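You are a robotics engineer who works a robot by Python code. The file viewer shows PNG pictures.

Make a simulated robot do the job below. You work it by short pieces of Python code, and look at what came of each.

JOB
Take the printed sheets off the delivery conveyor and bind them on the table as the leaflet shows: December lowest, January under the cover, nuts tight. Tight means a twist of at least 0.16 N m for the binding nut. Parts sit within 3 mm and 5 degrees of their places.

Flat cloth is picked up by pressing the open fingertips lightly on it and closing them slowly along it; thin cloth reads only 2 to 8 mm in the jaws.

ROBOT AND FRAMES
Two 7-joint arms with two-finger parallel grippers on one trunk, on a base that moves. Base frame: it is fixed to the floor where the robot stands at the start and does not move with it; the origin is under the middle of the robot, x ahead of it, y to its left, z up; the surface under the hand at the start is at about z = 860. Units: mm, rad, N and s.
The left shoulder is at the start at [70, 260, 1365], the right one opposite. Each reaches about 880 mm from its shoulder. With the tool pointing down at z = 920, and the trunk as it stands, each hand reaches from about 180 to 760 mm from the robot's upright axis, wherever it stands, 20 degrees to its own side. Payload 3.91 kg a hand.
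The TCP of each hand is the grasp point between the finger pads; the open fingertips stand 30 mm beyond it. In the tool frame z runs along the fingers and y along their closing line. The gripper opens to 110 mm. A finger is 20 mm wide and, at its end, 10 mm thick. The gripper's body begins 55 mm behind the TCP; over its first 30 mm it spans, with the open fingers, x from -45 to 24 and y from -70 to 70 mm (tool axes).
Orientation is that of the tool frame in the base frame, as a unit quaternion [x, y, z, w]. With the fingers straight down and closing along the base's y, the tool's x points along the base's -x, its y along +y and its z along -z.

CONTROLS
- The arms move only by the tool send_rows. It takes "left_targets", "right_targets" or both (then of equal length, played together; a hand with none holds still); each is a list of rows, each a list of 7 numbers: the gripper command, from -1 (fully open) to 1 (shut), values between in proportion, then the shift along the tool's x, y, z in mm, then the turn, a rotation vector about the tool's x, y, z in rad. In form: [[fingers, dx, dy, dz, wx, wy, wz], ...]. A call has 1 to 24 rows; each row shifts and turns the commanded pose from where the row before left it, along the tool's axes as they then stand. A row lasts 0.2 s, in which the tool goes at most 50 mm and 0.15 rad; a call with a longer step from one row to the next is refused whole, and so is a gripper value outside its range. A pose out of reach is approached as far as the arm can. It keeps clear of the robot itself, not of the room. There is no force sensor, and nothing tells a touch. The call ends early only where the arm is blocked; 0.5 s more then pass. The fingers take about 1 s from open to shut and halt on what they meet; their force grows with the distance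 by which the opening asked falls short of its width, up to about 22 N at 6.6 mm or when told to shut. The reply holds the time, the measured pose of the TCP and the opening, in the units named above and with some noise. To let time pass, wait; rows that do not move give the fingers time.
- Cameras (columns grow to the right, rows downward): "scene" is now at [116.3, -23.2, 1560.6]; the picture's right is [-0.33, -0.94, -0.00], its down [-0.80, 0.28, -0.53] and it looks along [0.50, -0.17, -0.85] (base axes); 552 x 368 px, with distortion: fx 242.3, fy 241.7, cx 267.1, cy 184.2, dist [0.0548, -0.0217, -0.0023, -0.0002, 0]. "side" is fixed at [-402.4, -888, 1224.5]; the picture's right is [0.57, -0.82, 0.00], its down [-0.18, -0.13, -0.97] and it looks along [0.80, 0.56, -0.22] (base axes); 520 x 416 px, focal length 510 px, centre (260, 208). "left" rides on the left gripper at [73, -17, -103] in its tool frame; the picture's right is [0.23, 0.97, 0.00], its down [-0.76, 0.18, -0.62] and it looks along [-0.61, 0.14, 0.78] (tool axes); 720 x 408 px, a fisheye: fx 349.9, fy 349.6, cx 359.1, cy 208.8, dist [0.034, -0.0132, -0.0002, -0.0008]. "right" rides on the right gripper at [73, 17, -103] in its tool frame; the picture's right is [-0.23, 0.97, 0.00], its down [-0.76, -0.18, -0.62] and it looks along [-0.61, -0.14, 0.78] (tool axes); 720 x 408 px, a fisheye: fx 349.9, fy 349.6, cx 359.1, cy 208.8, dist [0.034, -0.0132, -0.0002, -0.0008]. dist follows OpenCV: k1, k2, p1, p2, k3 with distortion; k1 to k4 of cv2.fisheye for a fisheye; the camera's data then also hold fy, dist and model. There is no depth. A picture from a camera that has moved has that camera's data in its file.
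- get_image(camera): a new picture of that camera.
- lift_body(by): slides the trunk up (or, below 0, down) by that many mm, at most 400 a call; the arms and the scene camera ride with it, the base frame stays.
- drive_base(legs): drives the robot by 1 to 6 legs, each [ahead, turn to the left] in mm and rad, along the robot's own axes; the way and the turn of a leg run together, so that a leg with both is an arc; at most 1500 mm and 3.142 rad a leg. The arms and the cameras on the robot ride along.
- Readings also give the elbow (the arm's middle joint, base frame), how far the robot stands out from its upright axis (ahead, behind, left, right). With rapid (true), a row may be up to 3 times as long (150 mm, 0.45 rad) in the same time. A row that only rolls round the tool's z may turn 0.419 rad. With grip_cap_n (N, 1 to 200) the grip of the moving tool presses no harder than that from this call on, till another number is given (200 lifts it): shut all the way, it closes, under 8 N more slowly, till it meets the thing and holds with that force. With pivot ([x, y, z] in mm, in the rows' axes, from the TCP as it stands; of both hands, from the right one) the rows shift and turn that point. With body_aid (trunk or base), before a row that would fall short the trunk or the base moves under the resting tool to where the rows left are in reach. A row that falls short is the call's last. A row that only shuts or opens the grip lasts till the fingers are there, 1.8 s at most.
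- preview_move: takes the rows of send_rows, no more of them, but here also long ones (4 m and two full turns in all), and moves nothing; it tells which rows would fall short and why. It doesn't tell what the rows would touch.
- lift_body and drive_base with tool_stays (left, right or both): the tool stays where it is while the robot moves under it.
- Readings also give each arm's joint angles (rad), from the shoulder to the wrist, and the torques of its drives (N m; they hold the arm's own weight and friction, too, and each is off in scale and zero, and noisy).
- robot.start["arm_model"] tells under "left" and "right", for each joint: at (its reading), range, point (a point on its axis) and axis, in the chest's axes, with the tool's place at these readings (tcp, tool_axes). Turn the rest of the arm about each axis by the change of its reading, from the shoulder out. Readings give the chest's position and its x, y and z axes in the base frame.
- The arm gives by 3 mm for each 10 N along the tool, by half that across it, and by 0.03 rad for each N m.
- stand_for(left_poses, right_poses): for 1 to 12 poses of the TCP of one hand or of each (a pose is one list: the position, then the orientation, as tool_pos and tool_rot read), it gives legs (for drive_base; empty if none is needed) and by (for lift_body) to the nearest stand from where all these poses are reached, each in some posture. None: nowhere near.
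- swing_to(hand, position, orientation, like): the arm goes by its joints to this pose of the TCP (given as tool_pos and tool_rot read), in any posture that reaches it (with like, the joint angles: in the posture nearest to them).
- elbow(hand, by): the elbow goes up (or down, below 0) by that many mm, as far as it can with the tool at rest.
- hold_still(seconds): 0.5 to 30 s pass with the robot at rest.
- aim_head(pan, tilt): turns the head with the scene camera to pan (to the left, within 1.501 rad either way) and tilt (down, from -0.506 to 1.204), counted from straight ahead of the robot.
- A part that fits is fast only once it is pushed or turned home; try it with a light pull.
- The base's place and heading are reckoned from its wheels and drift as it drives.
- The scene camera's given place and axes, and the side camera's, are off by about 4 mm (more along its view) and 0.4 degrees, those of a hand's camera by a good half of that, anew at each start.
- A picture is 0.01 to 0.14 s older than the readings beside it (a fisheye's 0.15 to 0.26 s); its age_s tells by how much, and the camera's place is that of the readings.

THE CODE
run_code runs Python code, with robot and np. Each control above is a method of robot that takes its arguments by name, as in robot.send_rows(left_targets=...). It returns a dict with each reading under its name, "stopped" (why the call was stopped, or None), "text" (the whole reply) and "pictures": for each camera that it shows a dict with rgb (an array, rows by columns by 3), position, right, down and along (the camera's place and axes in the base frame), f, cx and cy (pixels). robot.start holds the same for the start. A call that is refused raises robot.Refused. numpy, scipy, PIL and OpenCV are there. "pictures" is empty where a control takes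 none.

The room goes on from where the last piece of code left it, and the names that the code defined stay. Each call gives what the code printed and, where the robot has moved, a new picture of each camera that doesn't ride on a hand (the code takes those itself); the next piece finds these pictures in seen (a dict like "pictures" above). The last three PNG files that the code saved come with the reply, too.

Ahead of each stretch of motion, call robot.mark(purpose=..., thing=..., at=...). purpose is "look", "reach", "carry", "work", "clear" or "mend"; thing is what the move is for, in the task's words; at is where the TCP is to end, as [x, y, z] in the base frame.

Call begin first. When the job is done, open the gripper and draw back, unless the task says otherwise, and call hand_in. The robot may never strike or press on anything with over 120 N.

Request:
begin()

```text
The code runs in /workdir/runs/start0.
t: 0.0
left_tool_pos: [457.6, -4.5, 1205.3]
left_tool_rot: [0.0, 1.0, 0.0, 0.0]
left_finger_gap: 110.0
left_joint angles: [2.224, -0.073, -2.11, 1.799, -0.855, 0.511, -2.831]
left_joint torques: [19.62, 5.69, 4.91, -2.52, 0.19, 0.11, -0.2]
left_elbow: [378.9, 205.1, 1579.5]
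right_tool_pos: [424.3, -471.6, 1128.2]
right_tool_rot: [0.001, 1.0, 0.0, 0.0]
right_finger_gap: 109.9
right_joint angles: [-0.757, 2.135, 0.447, 2.019, -1.051, 0.197, 2.402]
right_joint torques: [15.85, 15.39, 4.78, -0.82, -0.06, 0.07, -0.01]
right_elbow: [238.1, -571.6, 1502.2]
trunk travel left (down, up): [-875.0, 65.0]
robot x, y, heading: [2.8, -3.3, -0.004]
stands out: [507.0, 284.0, 323.0, 657.0]
chest position: [0.4, -0.0, 1365.5]
chest axes: [[1.0, 0.0, -0.0002], [0.0, 1.0, 0.0002], [0.0002, -0.0002, 1.0]]
head pan, tilt: [-0.333, 1.007]
at 0 s; pictures: scene, side
```

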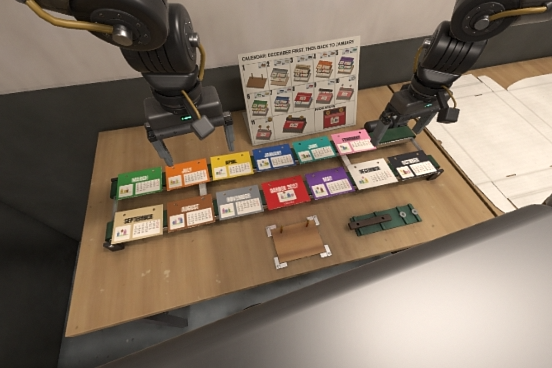

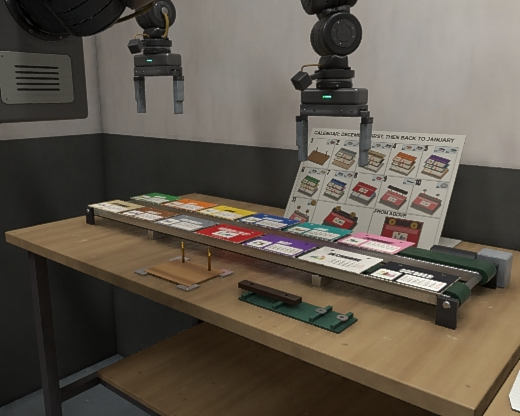

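```python
import cv2, os
from PIL import Image
print(robot.start.keys())
print(robot.start['arm_model'])
P={}
for c in ['scene','side','left','right']:
    r=robot.get_image(camera=c)
    p=r['pictures'][c]; P[c]=p
    print(c,{k:v for k,v in p.items() if k!='rgb'})
    Image.fromarray(p['rgb']).save(f'{c}0.png')
def big(p,name,box=None,s=3):
    im=Image.fromarray(p['rgb'] if isinstance(p,dict) else p)
    if box: im=im.crop(box)
    im=im.resize((int(im.width*s),int(im.height*s)),Image.BICUBIC); im.save(name)
big(P['scene'],'a.png',(80,20,480,300),4)
big(P['left'],'b.png',None,2)
big(P['right'],'c.png',None,2)
```

```text
dict_keys(['stopped', 'text', 't', 'left_tool_pos', 'left_tool_rot', 'left_finger_gap', 'left_joint angles', 'left_joint torques', 'left_elbow', 'right_tool_pos', 'right_tool_rot', 'right_finger_gap', 'right_joint angles', 'right_joint torques', 'right_elbow', 'trunk travel left (down, up)', 'robot x, y, heading', 'stands out', 'chest position', 'chest axes', 'head pan, tilt', 'pictures', 'arm_model'])
{'left': {'at': [2.2239, -0.07383, -2.1101, 1.79961, -0.85556, 0.51121, -2.83145], 'range': [[-1.15192, 2.96706], [-0.40143, 2.56563], [-2.56563, 2.56563], [0.03491, 2.51327], [-1.46608, 1.46608], [-2.00713, 2.00713], [-3.00197, 3.00197]], 'point': [[69.8, 188.1, 0.0], [69.8, 260.5, 0.0], [159.7, 252.1, 68.8], [377.6, 206.1, 215.5], [420.8, 8.3, 98.0], [456.9, -3.3, 30.4], [456.9, -3.3, -24.6]], 'axis': [[0.0, -1.0, 0.0002], [-0.6077, 0.0002, 0.7941], [-0.792, 0.0736, -0.6061], [0.5516, 0.5119, -0.6586], [-0.8307, 0.2659, -0.4891], [0.3049, 0.9524, -0.0001], [0.0001, 0.0, 1.0]], 'slides': [False, False, False, False, False, False, False], 'tcp': [456.9, -3.3, -159.6], 'tool_axes': [[-1.0, -0.0004, 0.0001], [-0.0004, 1.0, 0.0], [-0.0001, 0.0, -1.0]]}, 'right':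 {'at': [-0.75712, 2.13454, 0.44646, 2.01865, -1.05051, 0.19775, 2.40105], 'range': [[-1.15192, 2.96706], [-0.40143, 2.56563], [-2.56563, 2.56563], [0.03491, 2.51327], [-1.46608, 1.46608], [-2.00713, 2.00713], [-3.00197, 3.00197]], 'point': [[69.8, -187.5, 0.1], [69.8, -259.8, 0.1], [111.4, -355.8, 44.3], [236.7, -572.5, 136.2], [411.9, -459.9, 29.2], [423.1, -470.2, -46.8], [423.1, -470.2, -101.8]], 'axis': [[0.0, -1.0, 0.0002], [-0.727, 0.0002, 0.6867], [0.3669, -0.8452, 0.3886], [0.2097, 0.4821, 0.8506], [0.7232, -0.662, 0.197], [0.6752, 0.7376, -0.0001], [0.0003, -0.0004, -1.0]], 'slides': [False, False, False, False, False, False, False], 'tcp': [423.2, -470.3, -236.8], 'tool_axes': [[-1.0, 0.0008, -0.0003], [0.0008, 1.0, -0.0004], [0.0003, -0.0004, -1.0]]}}
scene {'position': array([ 116.3,  -23.2, 1560.6]), 'right': array([-3.272e-01, -9.450e-01, -2.000e-04]), 'down': array([-0.7989,  0.2767, -0.534 ]), 'along': array([ 0.5046, -0.1746, -0.8455]), 'f': 242.3, 'cx': 267.1, 'cy': 184.2, 'fy': 241.7, 'dist': array([ 0.0548, -0.0217, -0.0023, -0.0002,  0.    ]), 'model': 'radial', 'age_s': 0.018}
side {'position': array([-402.4, -888. , 1224.5]), 'right': array([ 0.5749, -0.8182,  0.    ]), 'down': array([-0.1826, -0.1283, -0.9748]), 'along': array([ 0.7976,  0.5604, -0.2231]), 'f': 509.7, 'cx': 260.0, 'cy': 208.0, 'age_s': 0.098}
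left {'position': array([ 384.9,  -21.4, 1308.3]), 'right': array([-2.277e-01,  9.738e-01,  7.000e-04]), 'down': array([0.7618, 0.1777, 0.623 ]), 'along': array([ 0.6065,  0.1425, -0.7822]), 'f': 349.9, 'cx': 359.1, 'cy': 208.8, 'fy': 349.6, 'dist': array([ 0.034 , -0.0132, -0.0002, -0.0008]), 'model': 'fisheye', 'age_s': 0.204}
right {'position': array([ 351.1, -455.2, 1230.4]), 'right': array([2.273e-01, 9.739e-01, 6.000e-04]), 'down': array([ 0.7626, -0.1783,  0.6219]), 'along': array([ 0.6057, -0.1409, -0.7831]), 'f': 349.9, 'cx': 359.1, 'cy': 208.8, 'fy': 349.6, 'dist': array([ 0.034 , -0.0132, -0.0002, -0.0008]), 'model': 'fisheye', 'age_s': 0.179}
at 0 s; pictures: a.png, b.png, c.png
```

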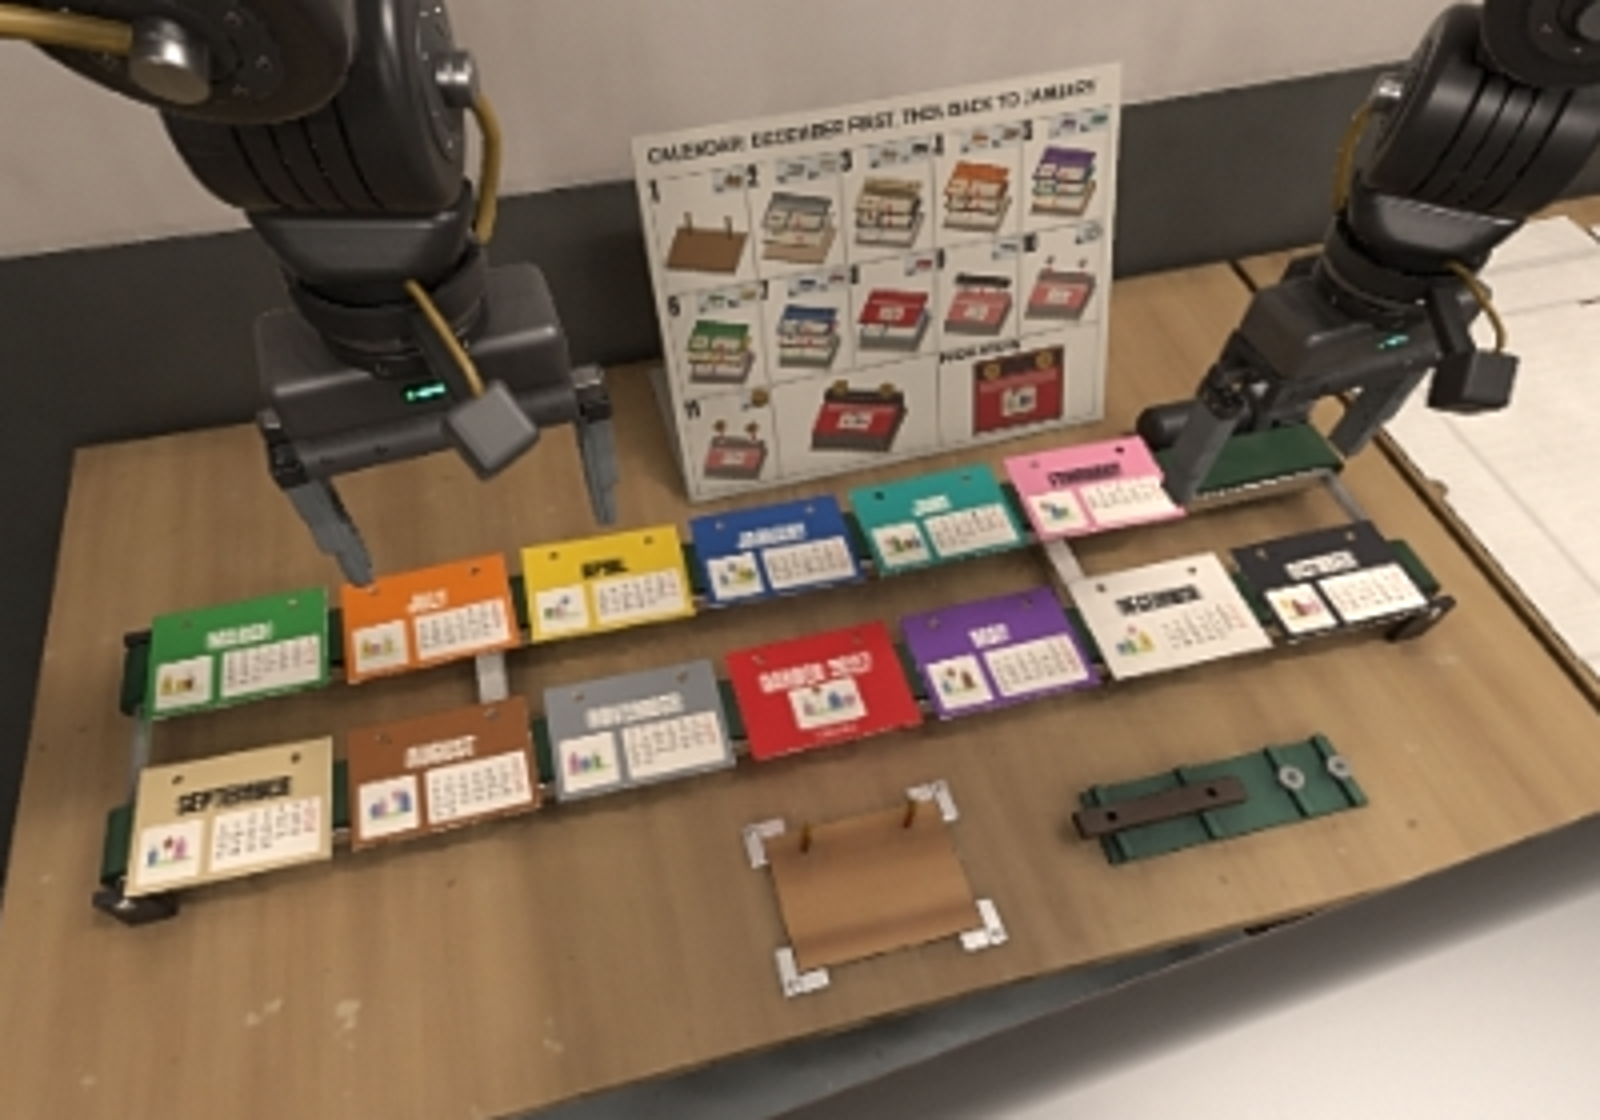

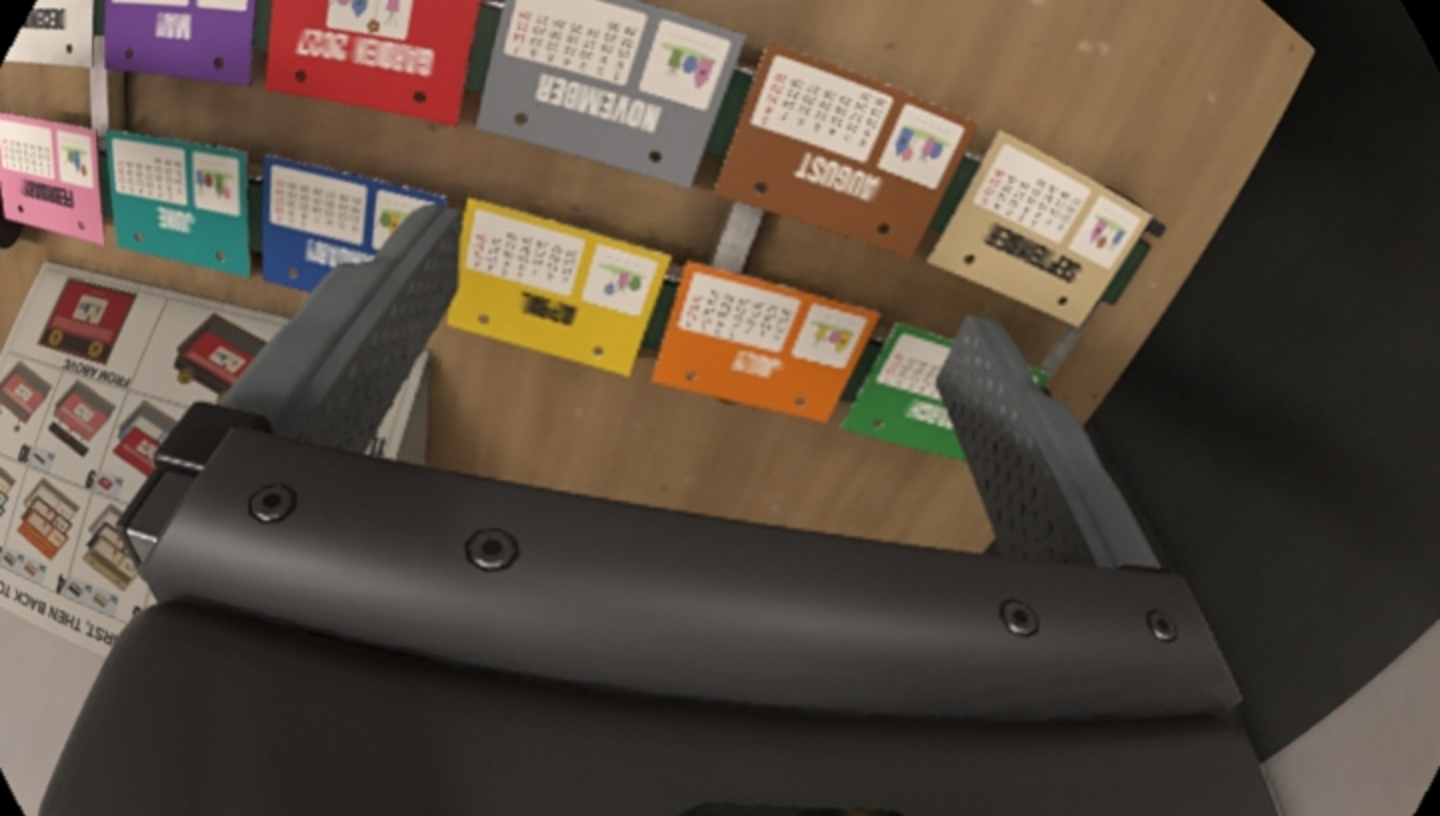

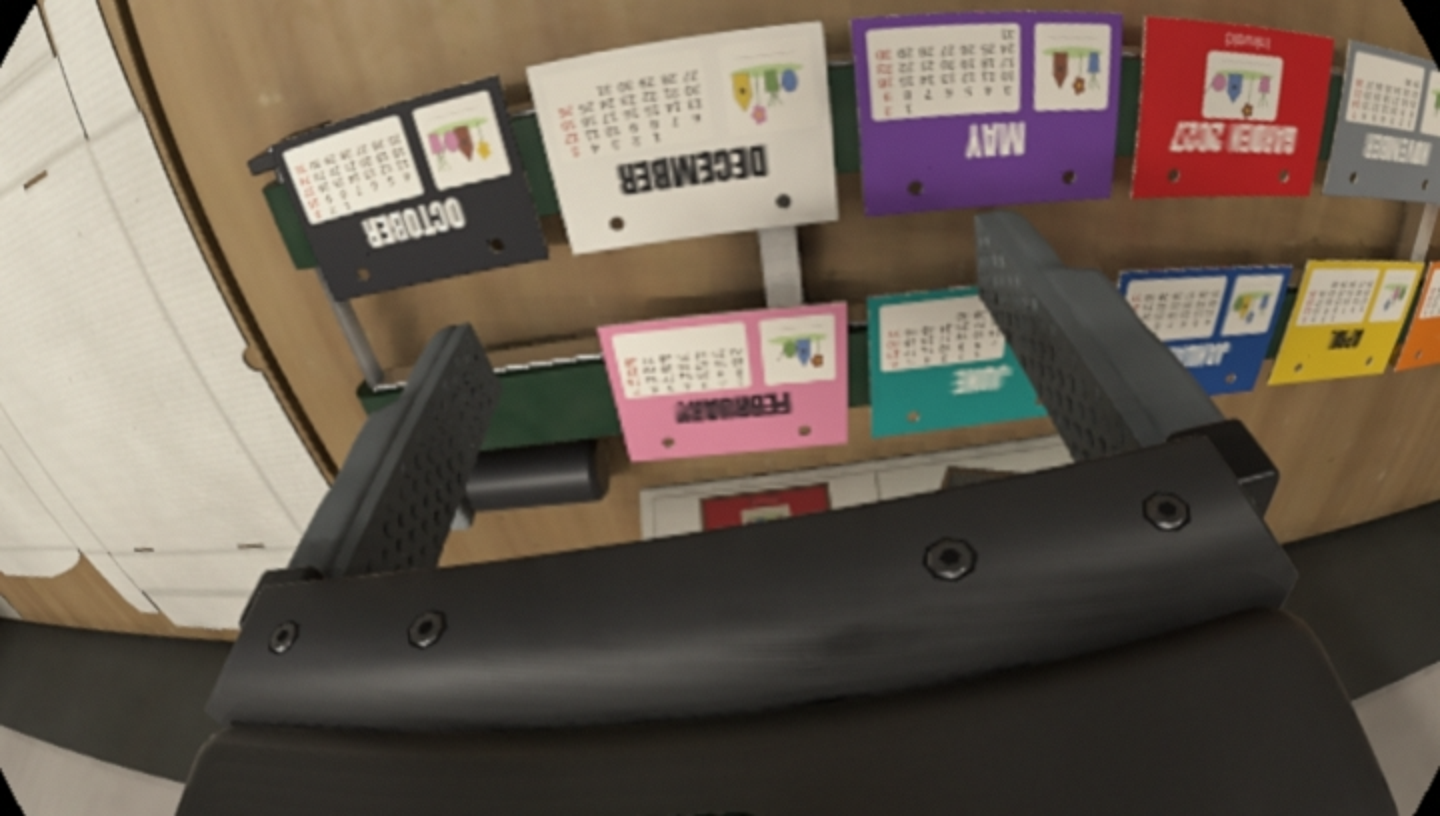

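```python
def avg(c,n=6):
    acc=None
    for i in range(n):
        p=robot.get_image(camera=c)['pictures'][c]
        acc=p['rgb'].astype(float) if acc is None else acc+p['rgb']
    p=dict(p); p['rgb']=(acc/n).round().astype(np.uint8); return p
for c in ['scene','side','left','right']: P[c]=avg(c,8)
def big(p,name,box=None,s=3):
    im=Image.fromarray(p['rgb'] if isinstance(p,dict) else p)
    if box: im=im.crop(box)
    im=im.resize((int(im.width*s),int(im.height*s)),Image.LANCZOS); im.save(name)
big(P['side'],'a.png',(270,115,490,275),7)
big(P['side'],'b.png',(70,170,390,350),5)
big(P['scene'],'c.png',(230,30,370,150),9)
```

```text
at 0 s; pictures: a.png, b.png, c.png
```

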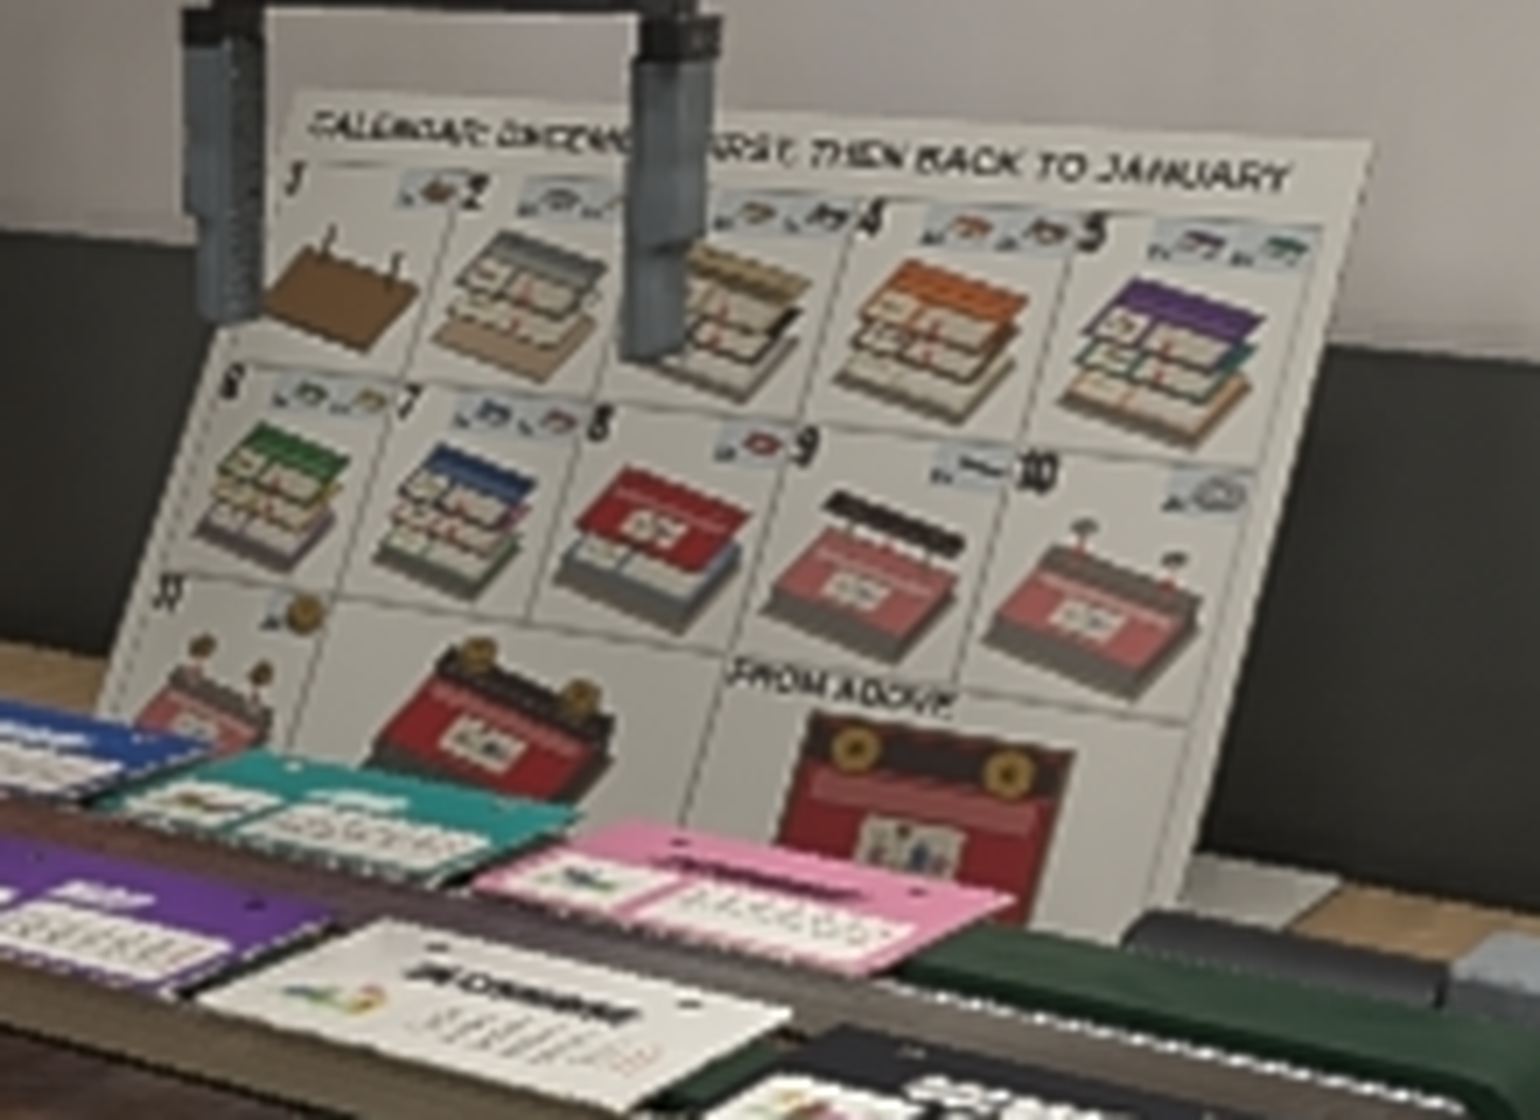

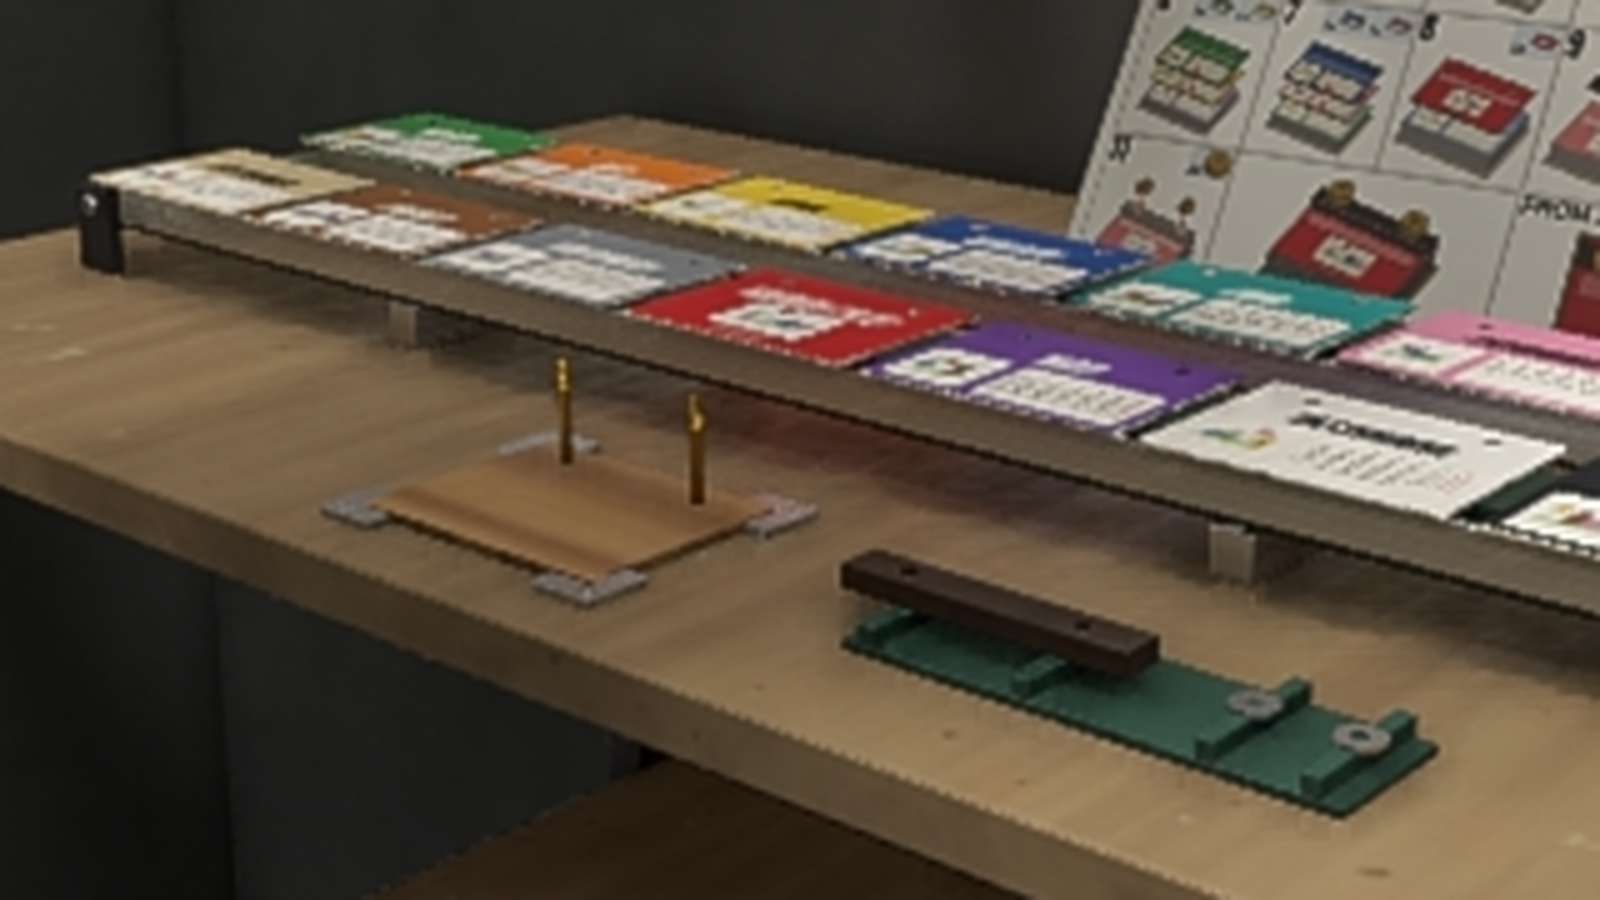

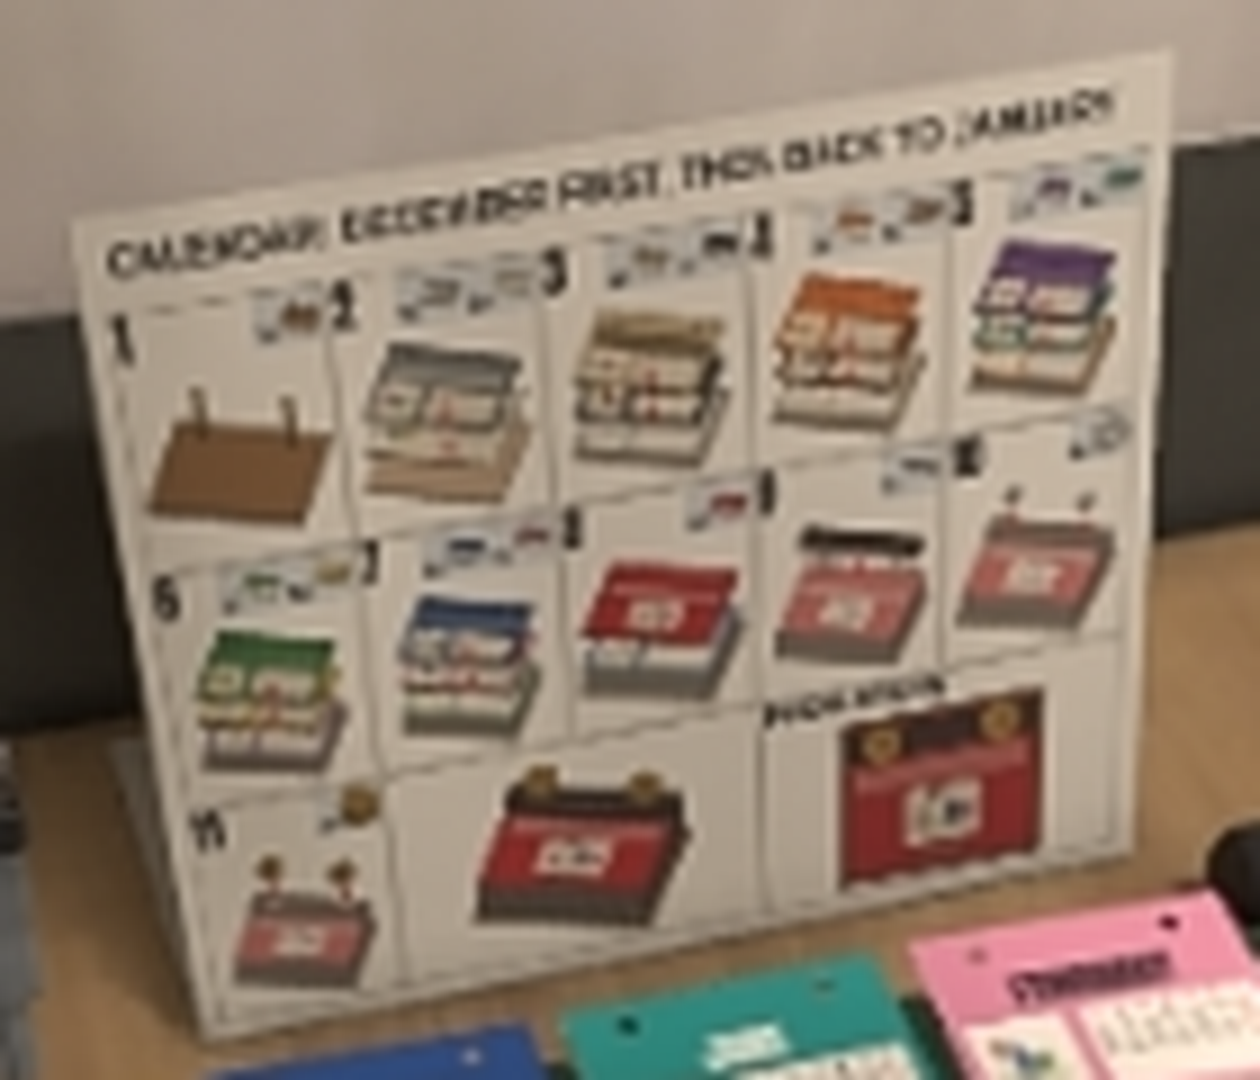

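```python
big(P['side'],'a.png',(0,120,520,416),3)
big(P['scene'],'b.png',None,3)
big(P['scene'],'c.png',(250,190,450,290),8)
```

```text
at 0 s; pictures: a.png, b.png, c.png
```

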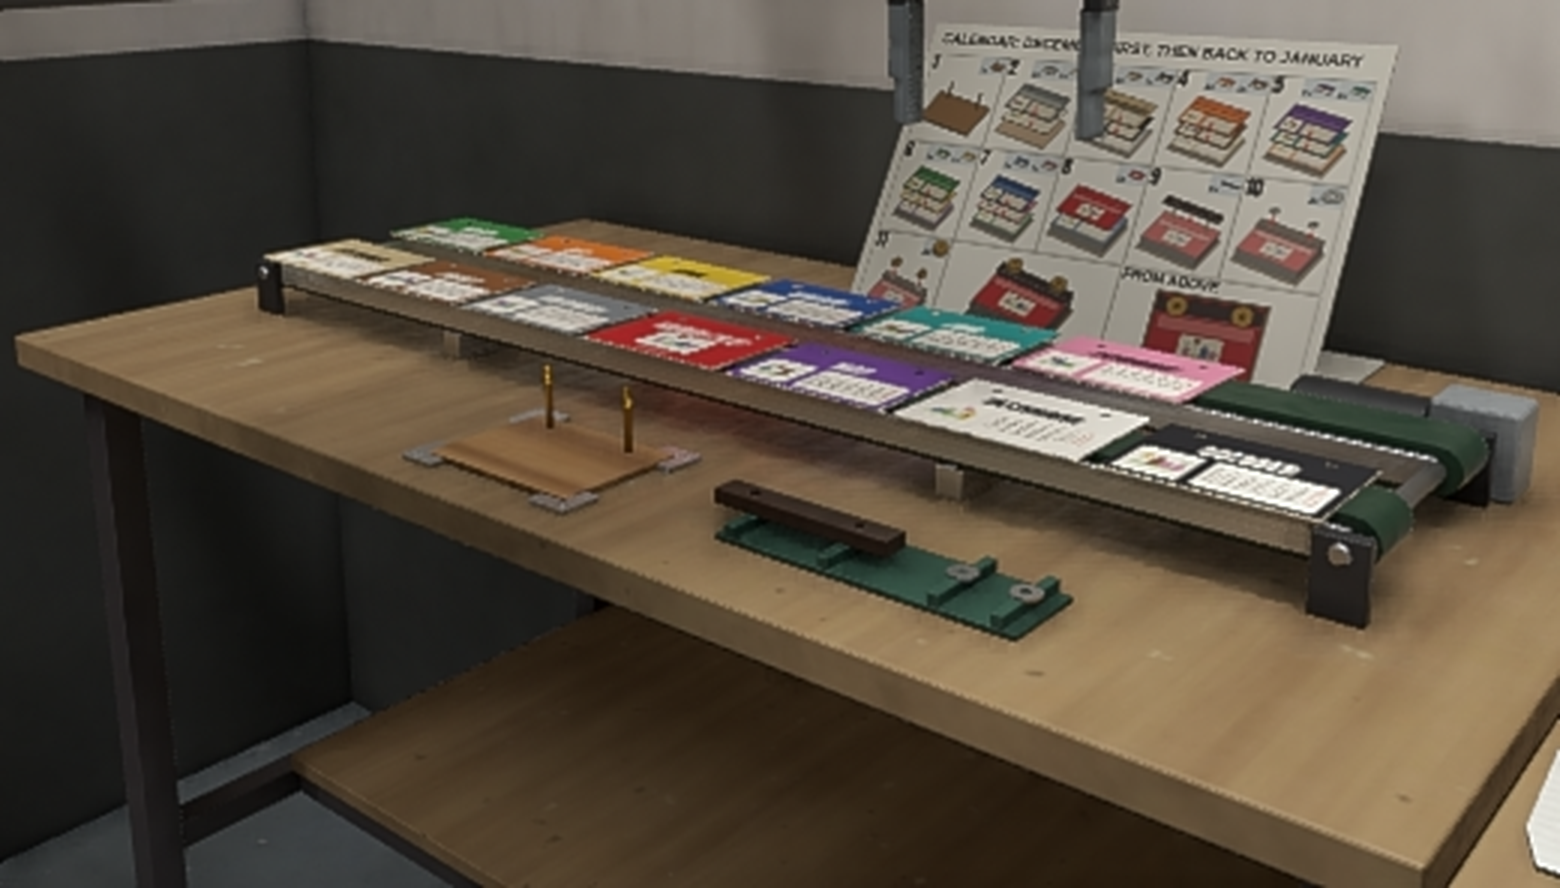

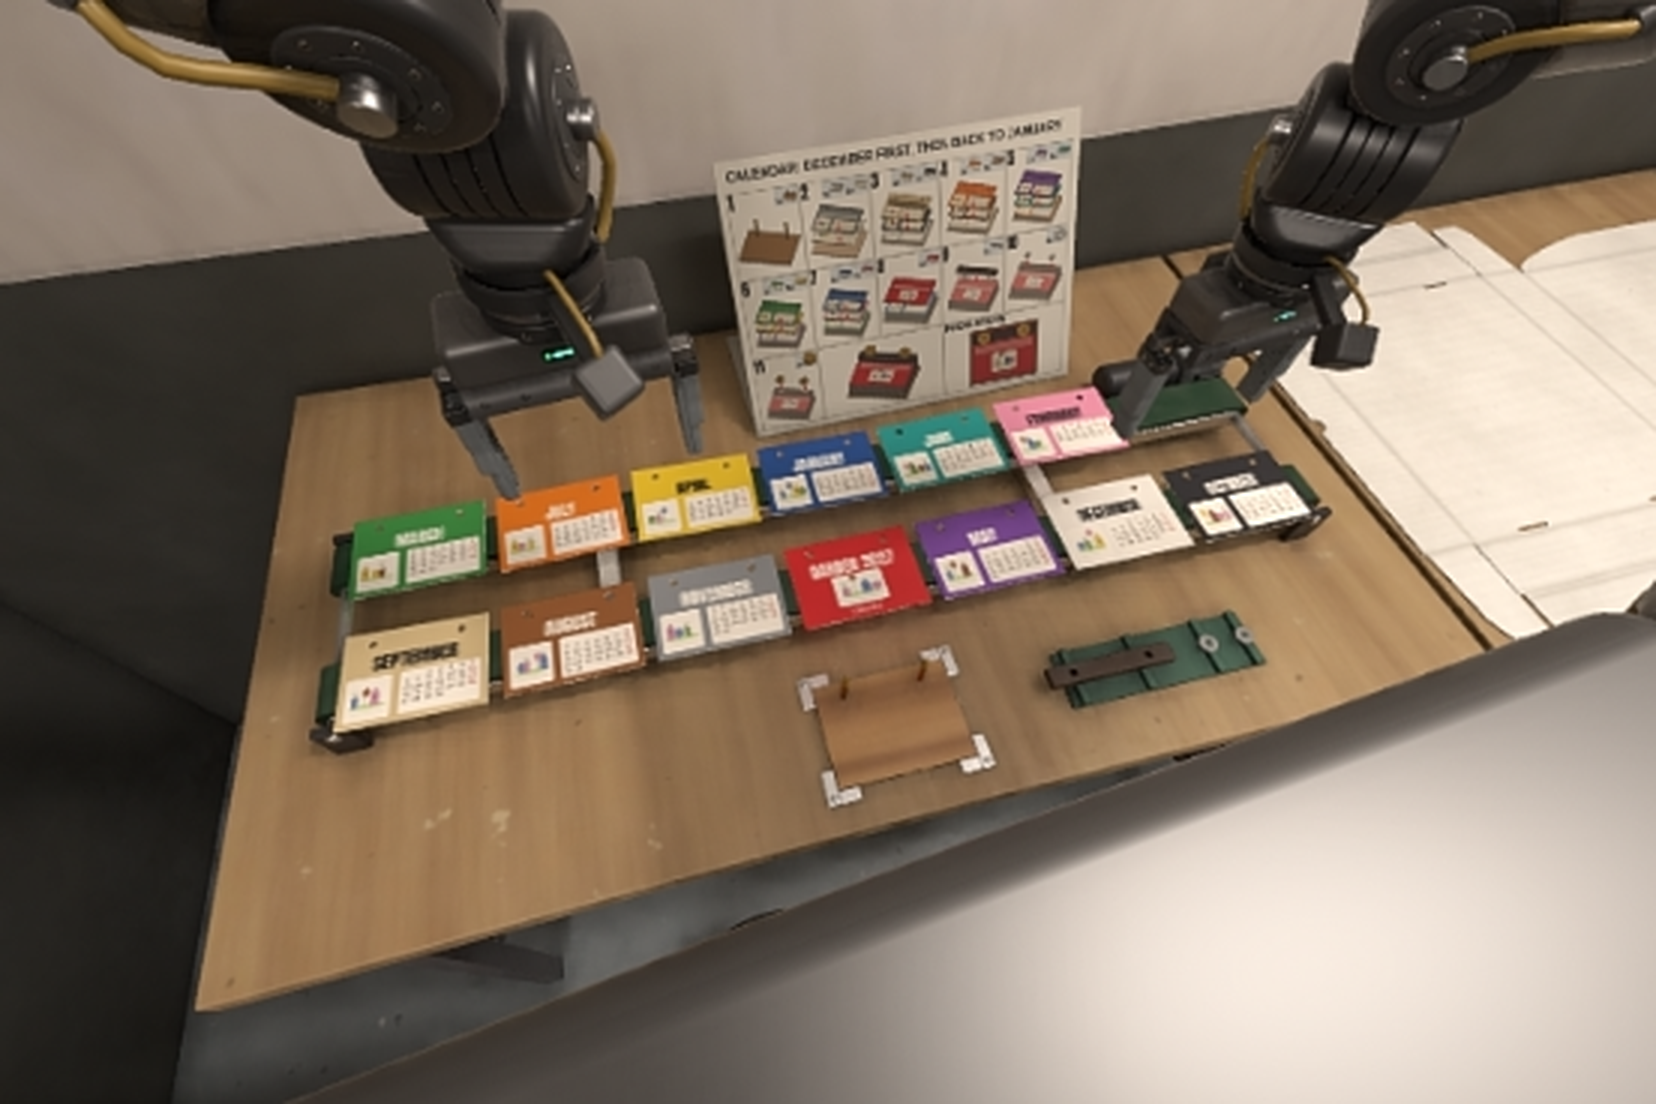

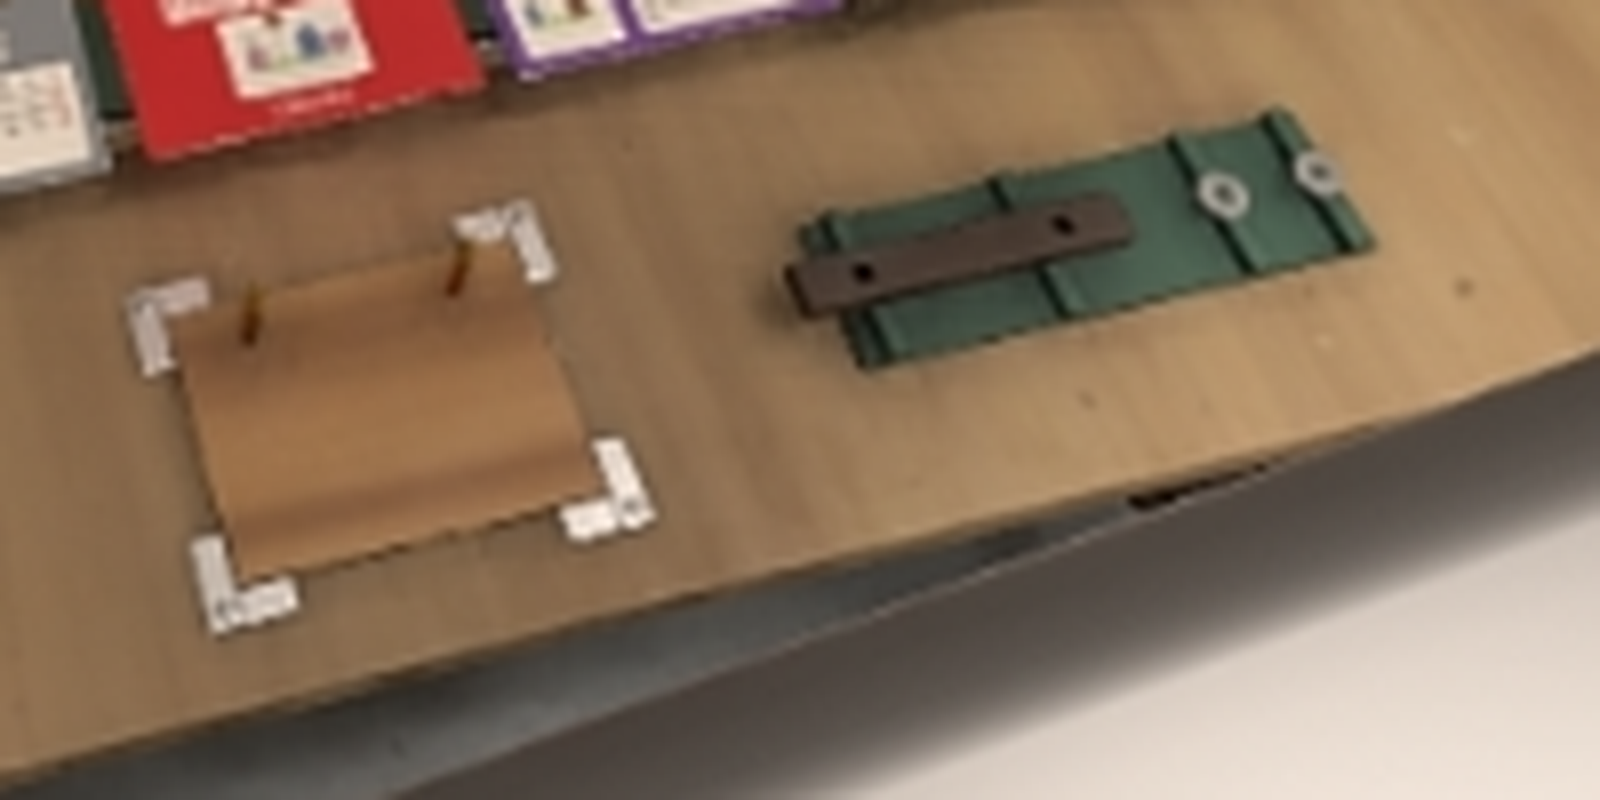

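```python
big(P['left'],'a.png',(300,110,500,290),7)
big(P['right'],'b.png',(130,120,480,300),4.5)
big(P['scene'],'c.png',(90,100,290,260),7)
```

```text
at 0 s; pictures: a.png, b.png, c.png
```

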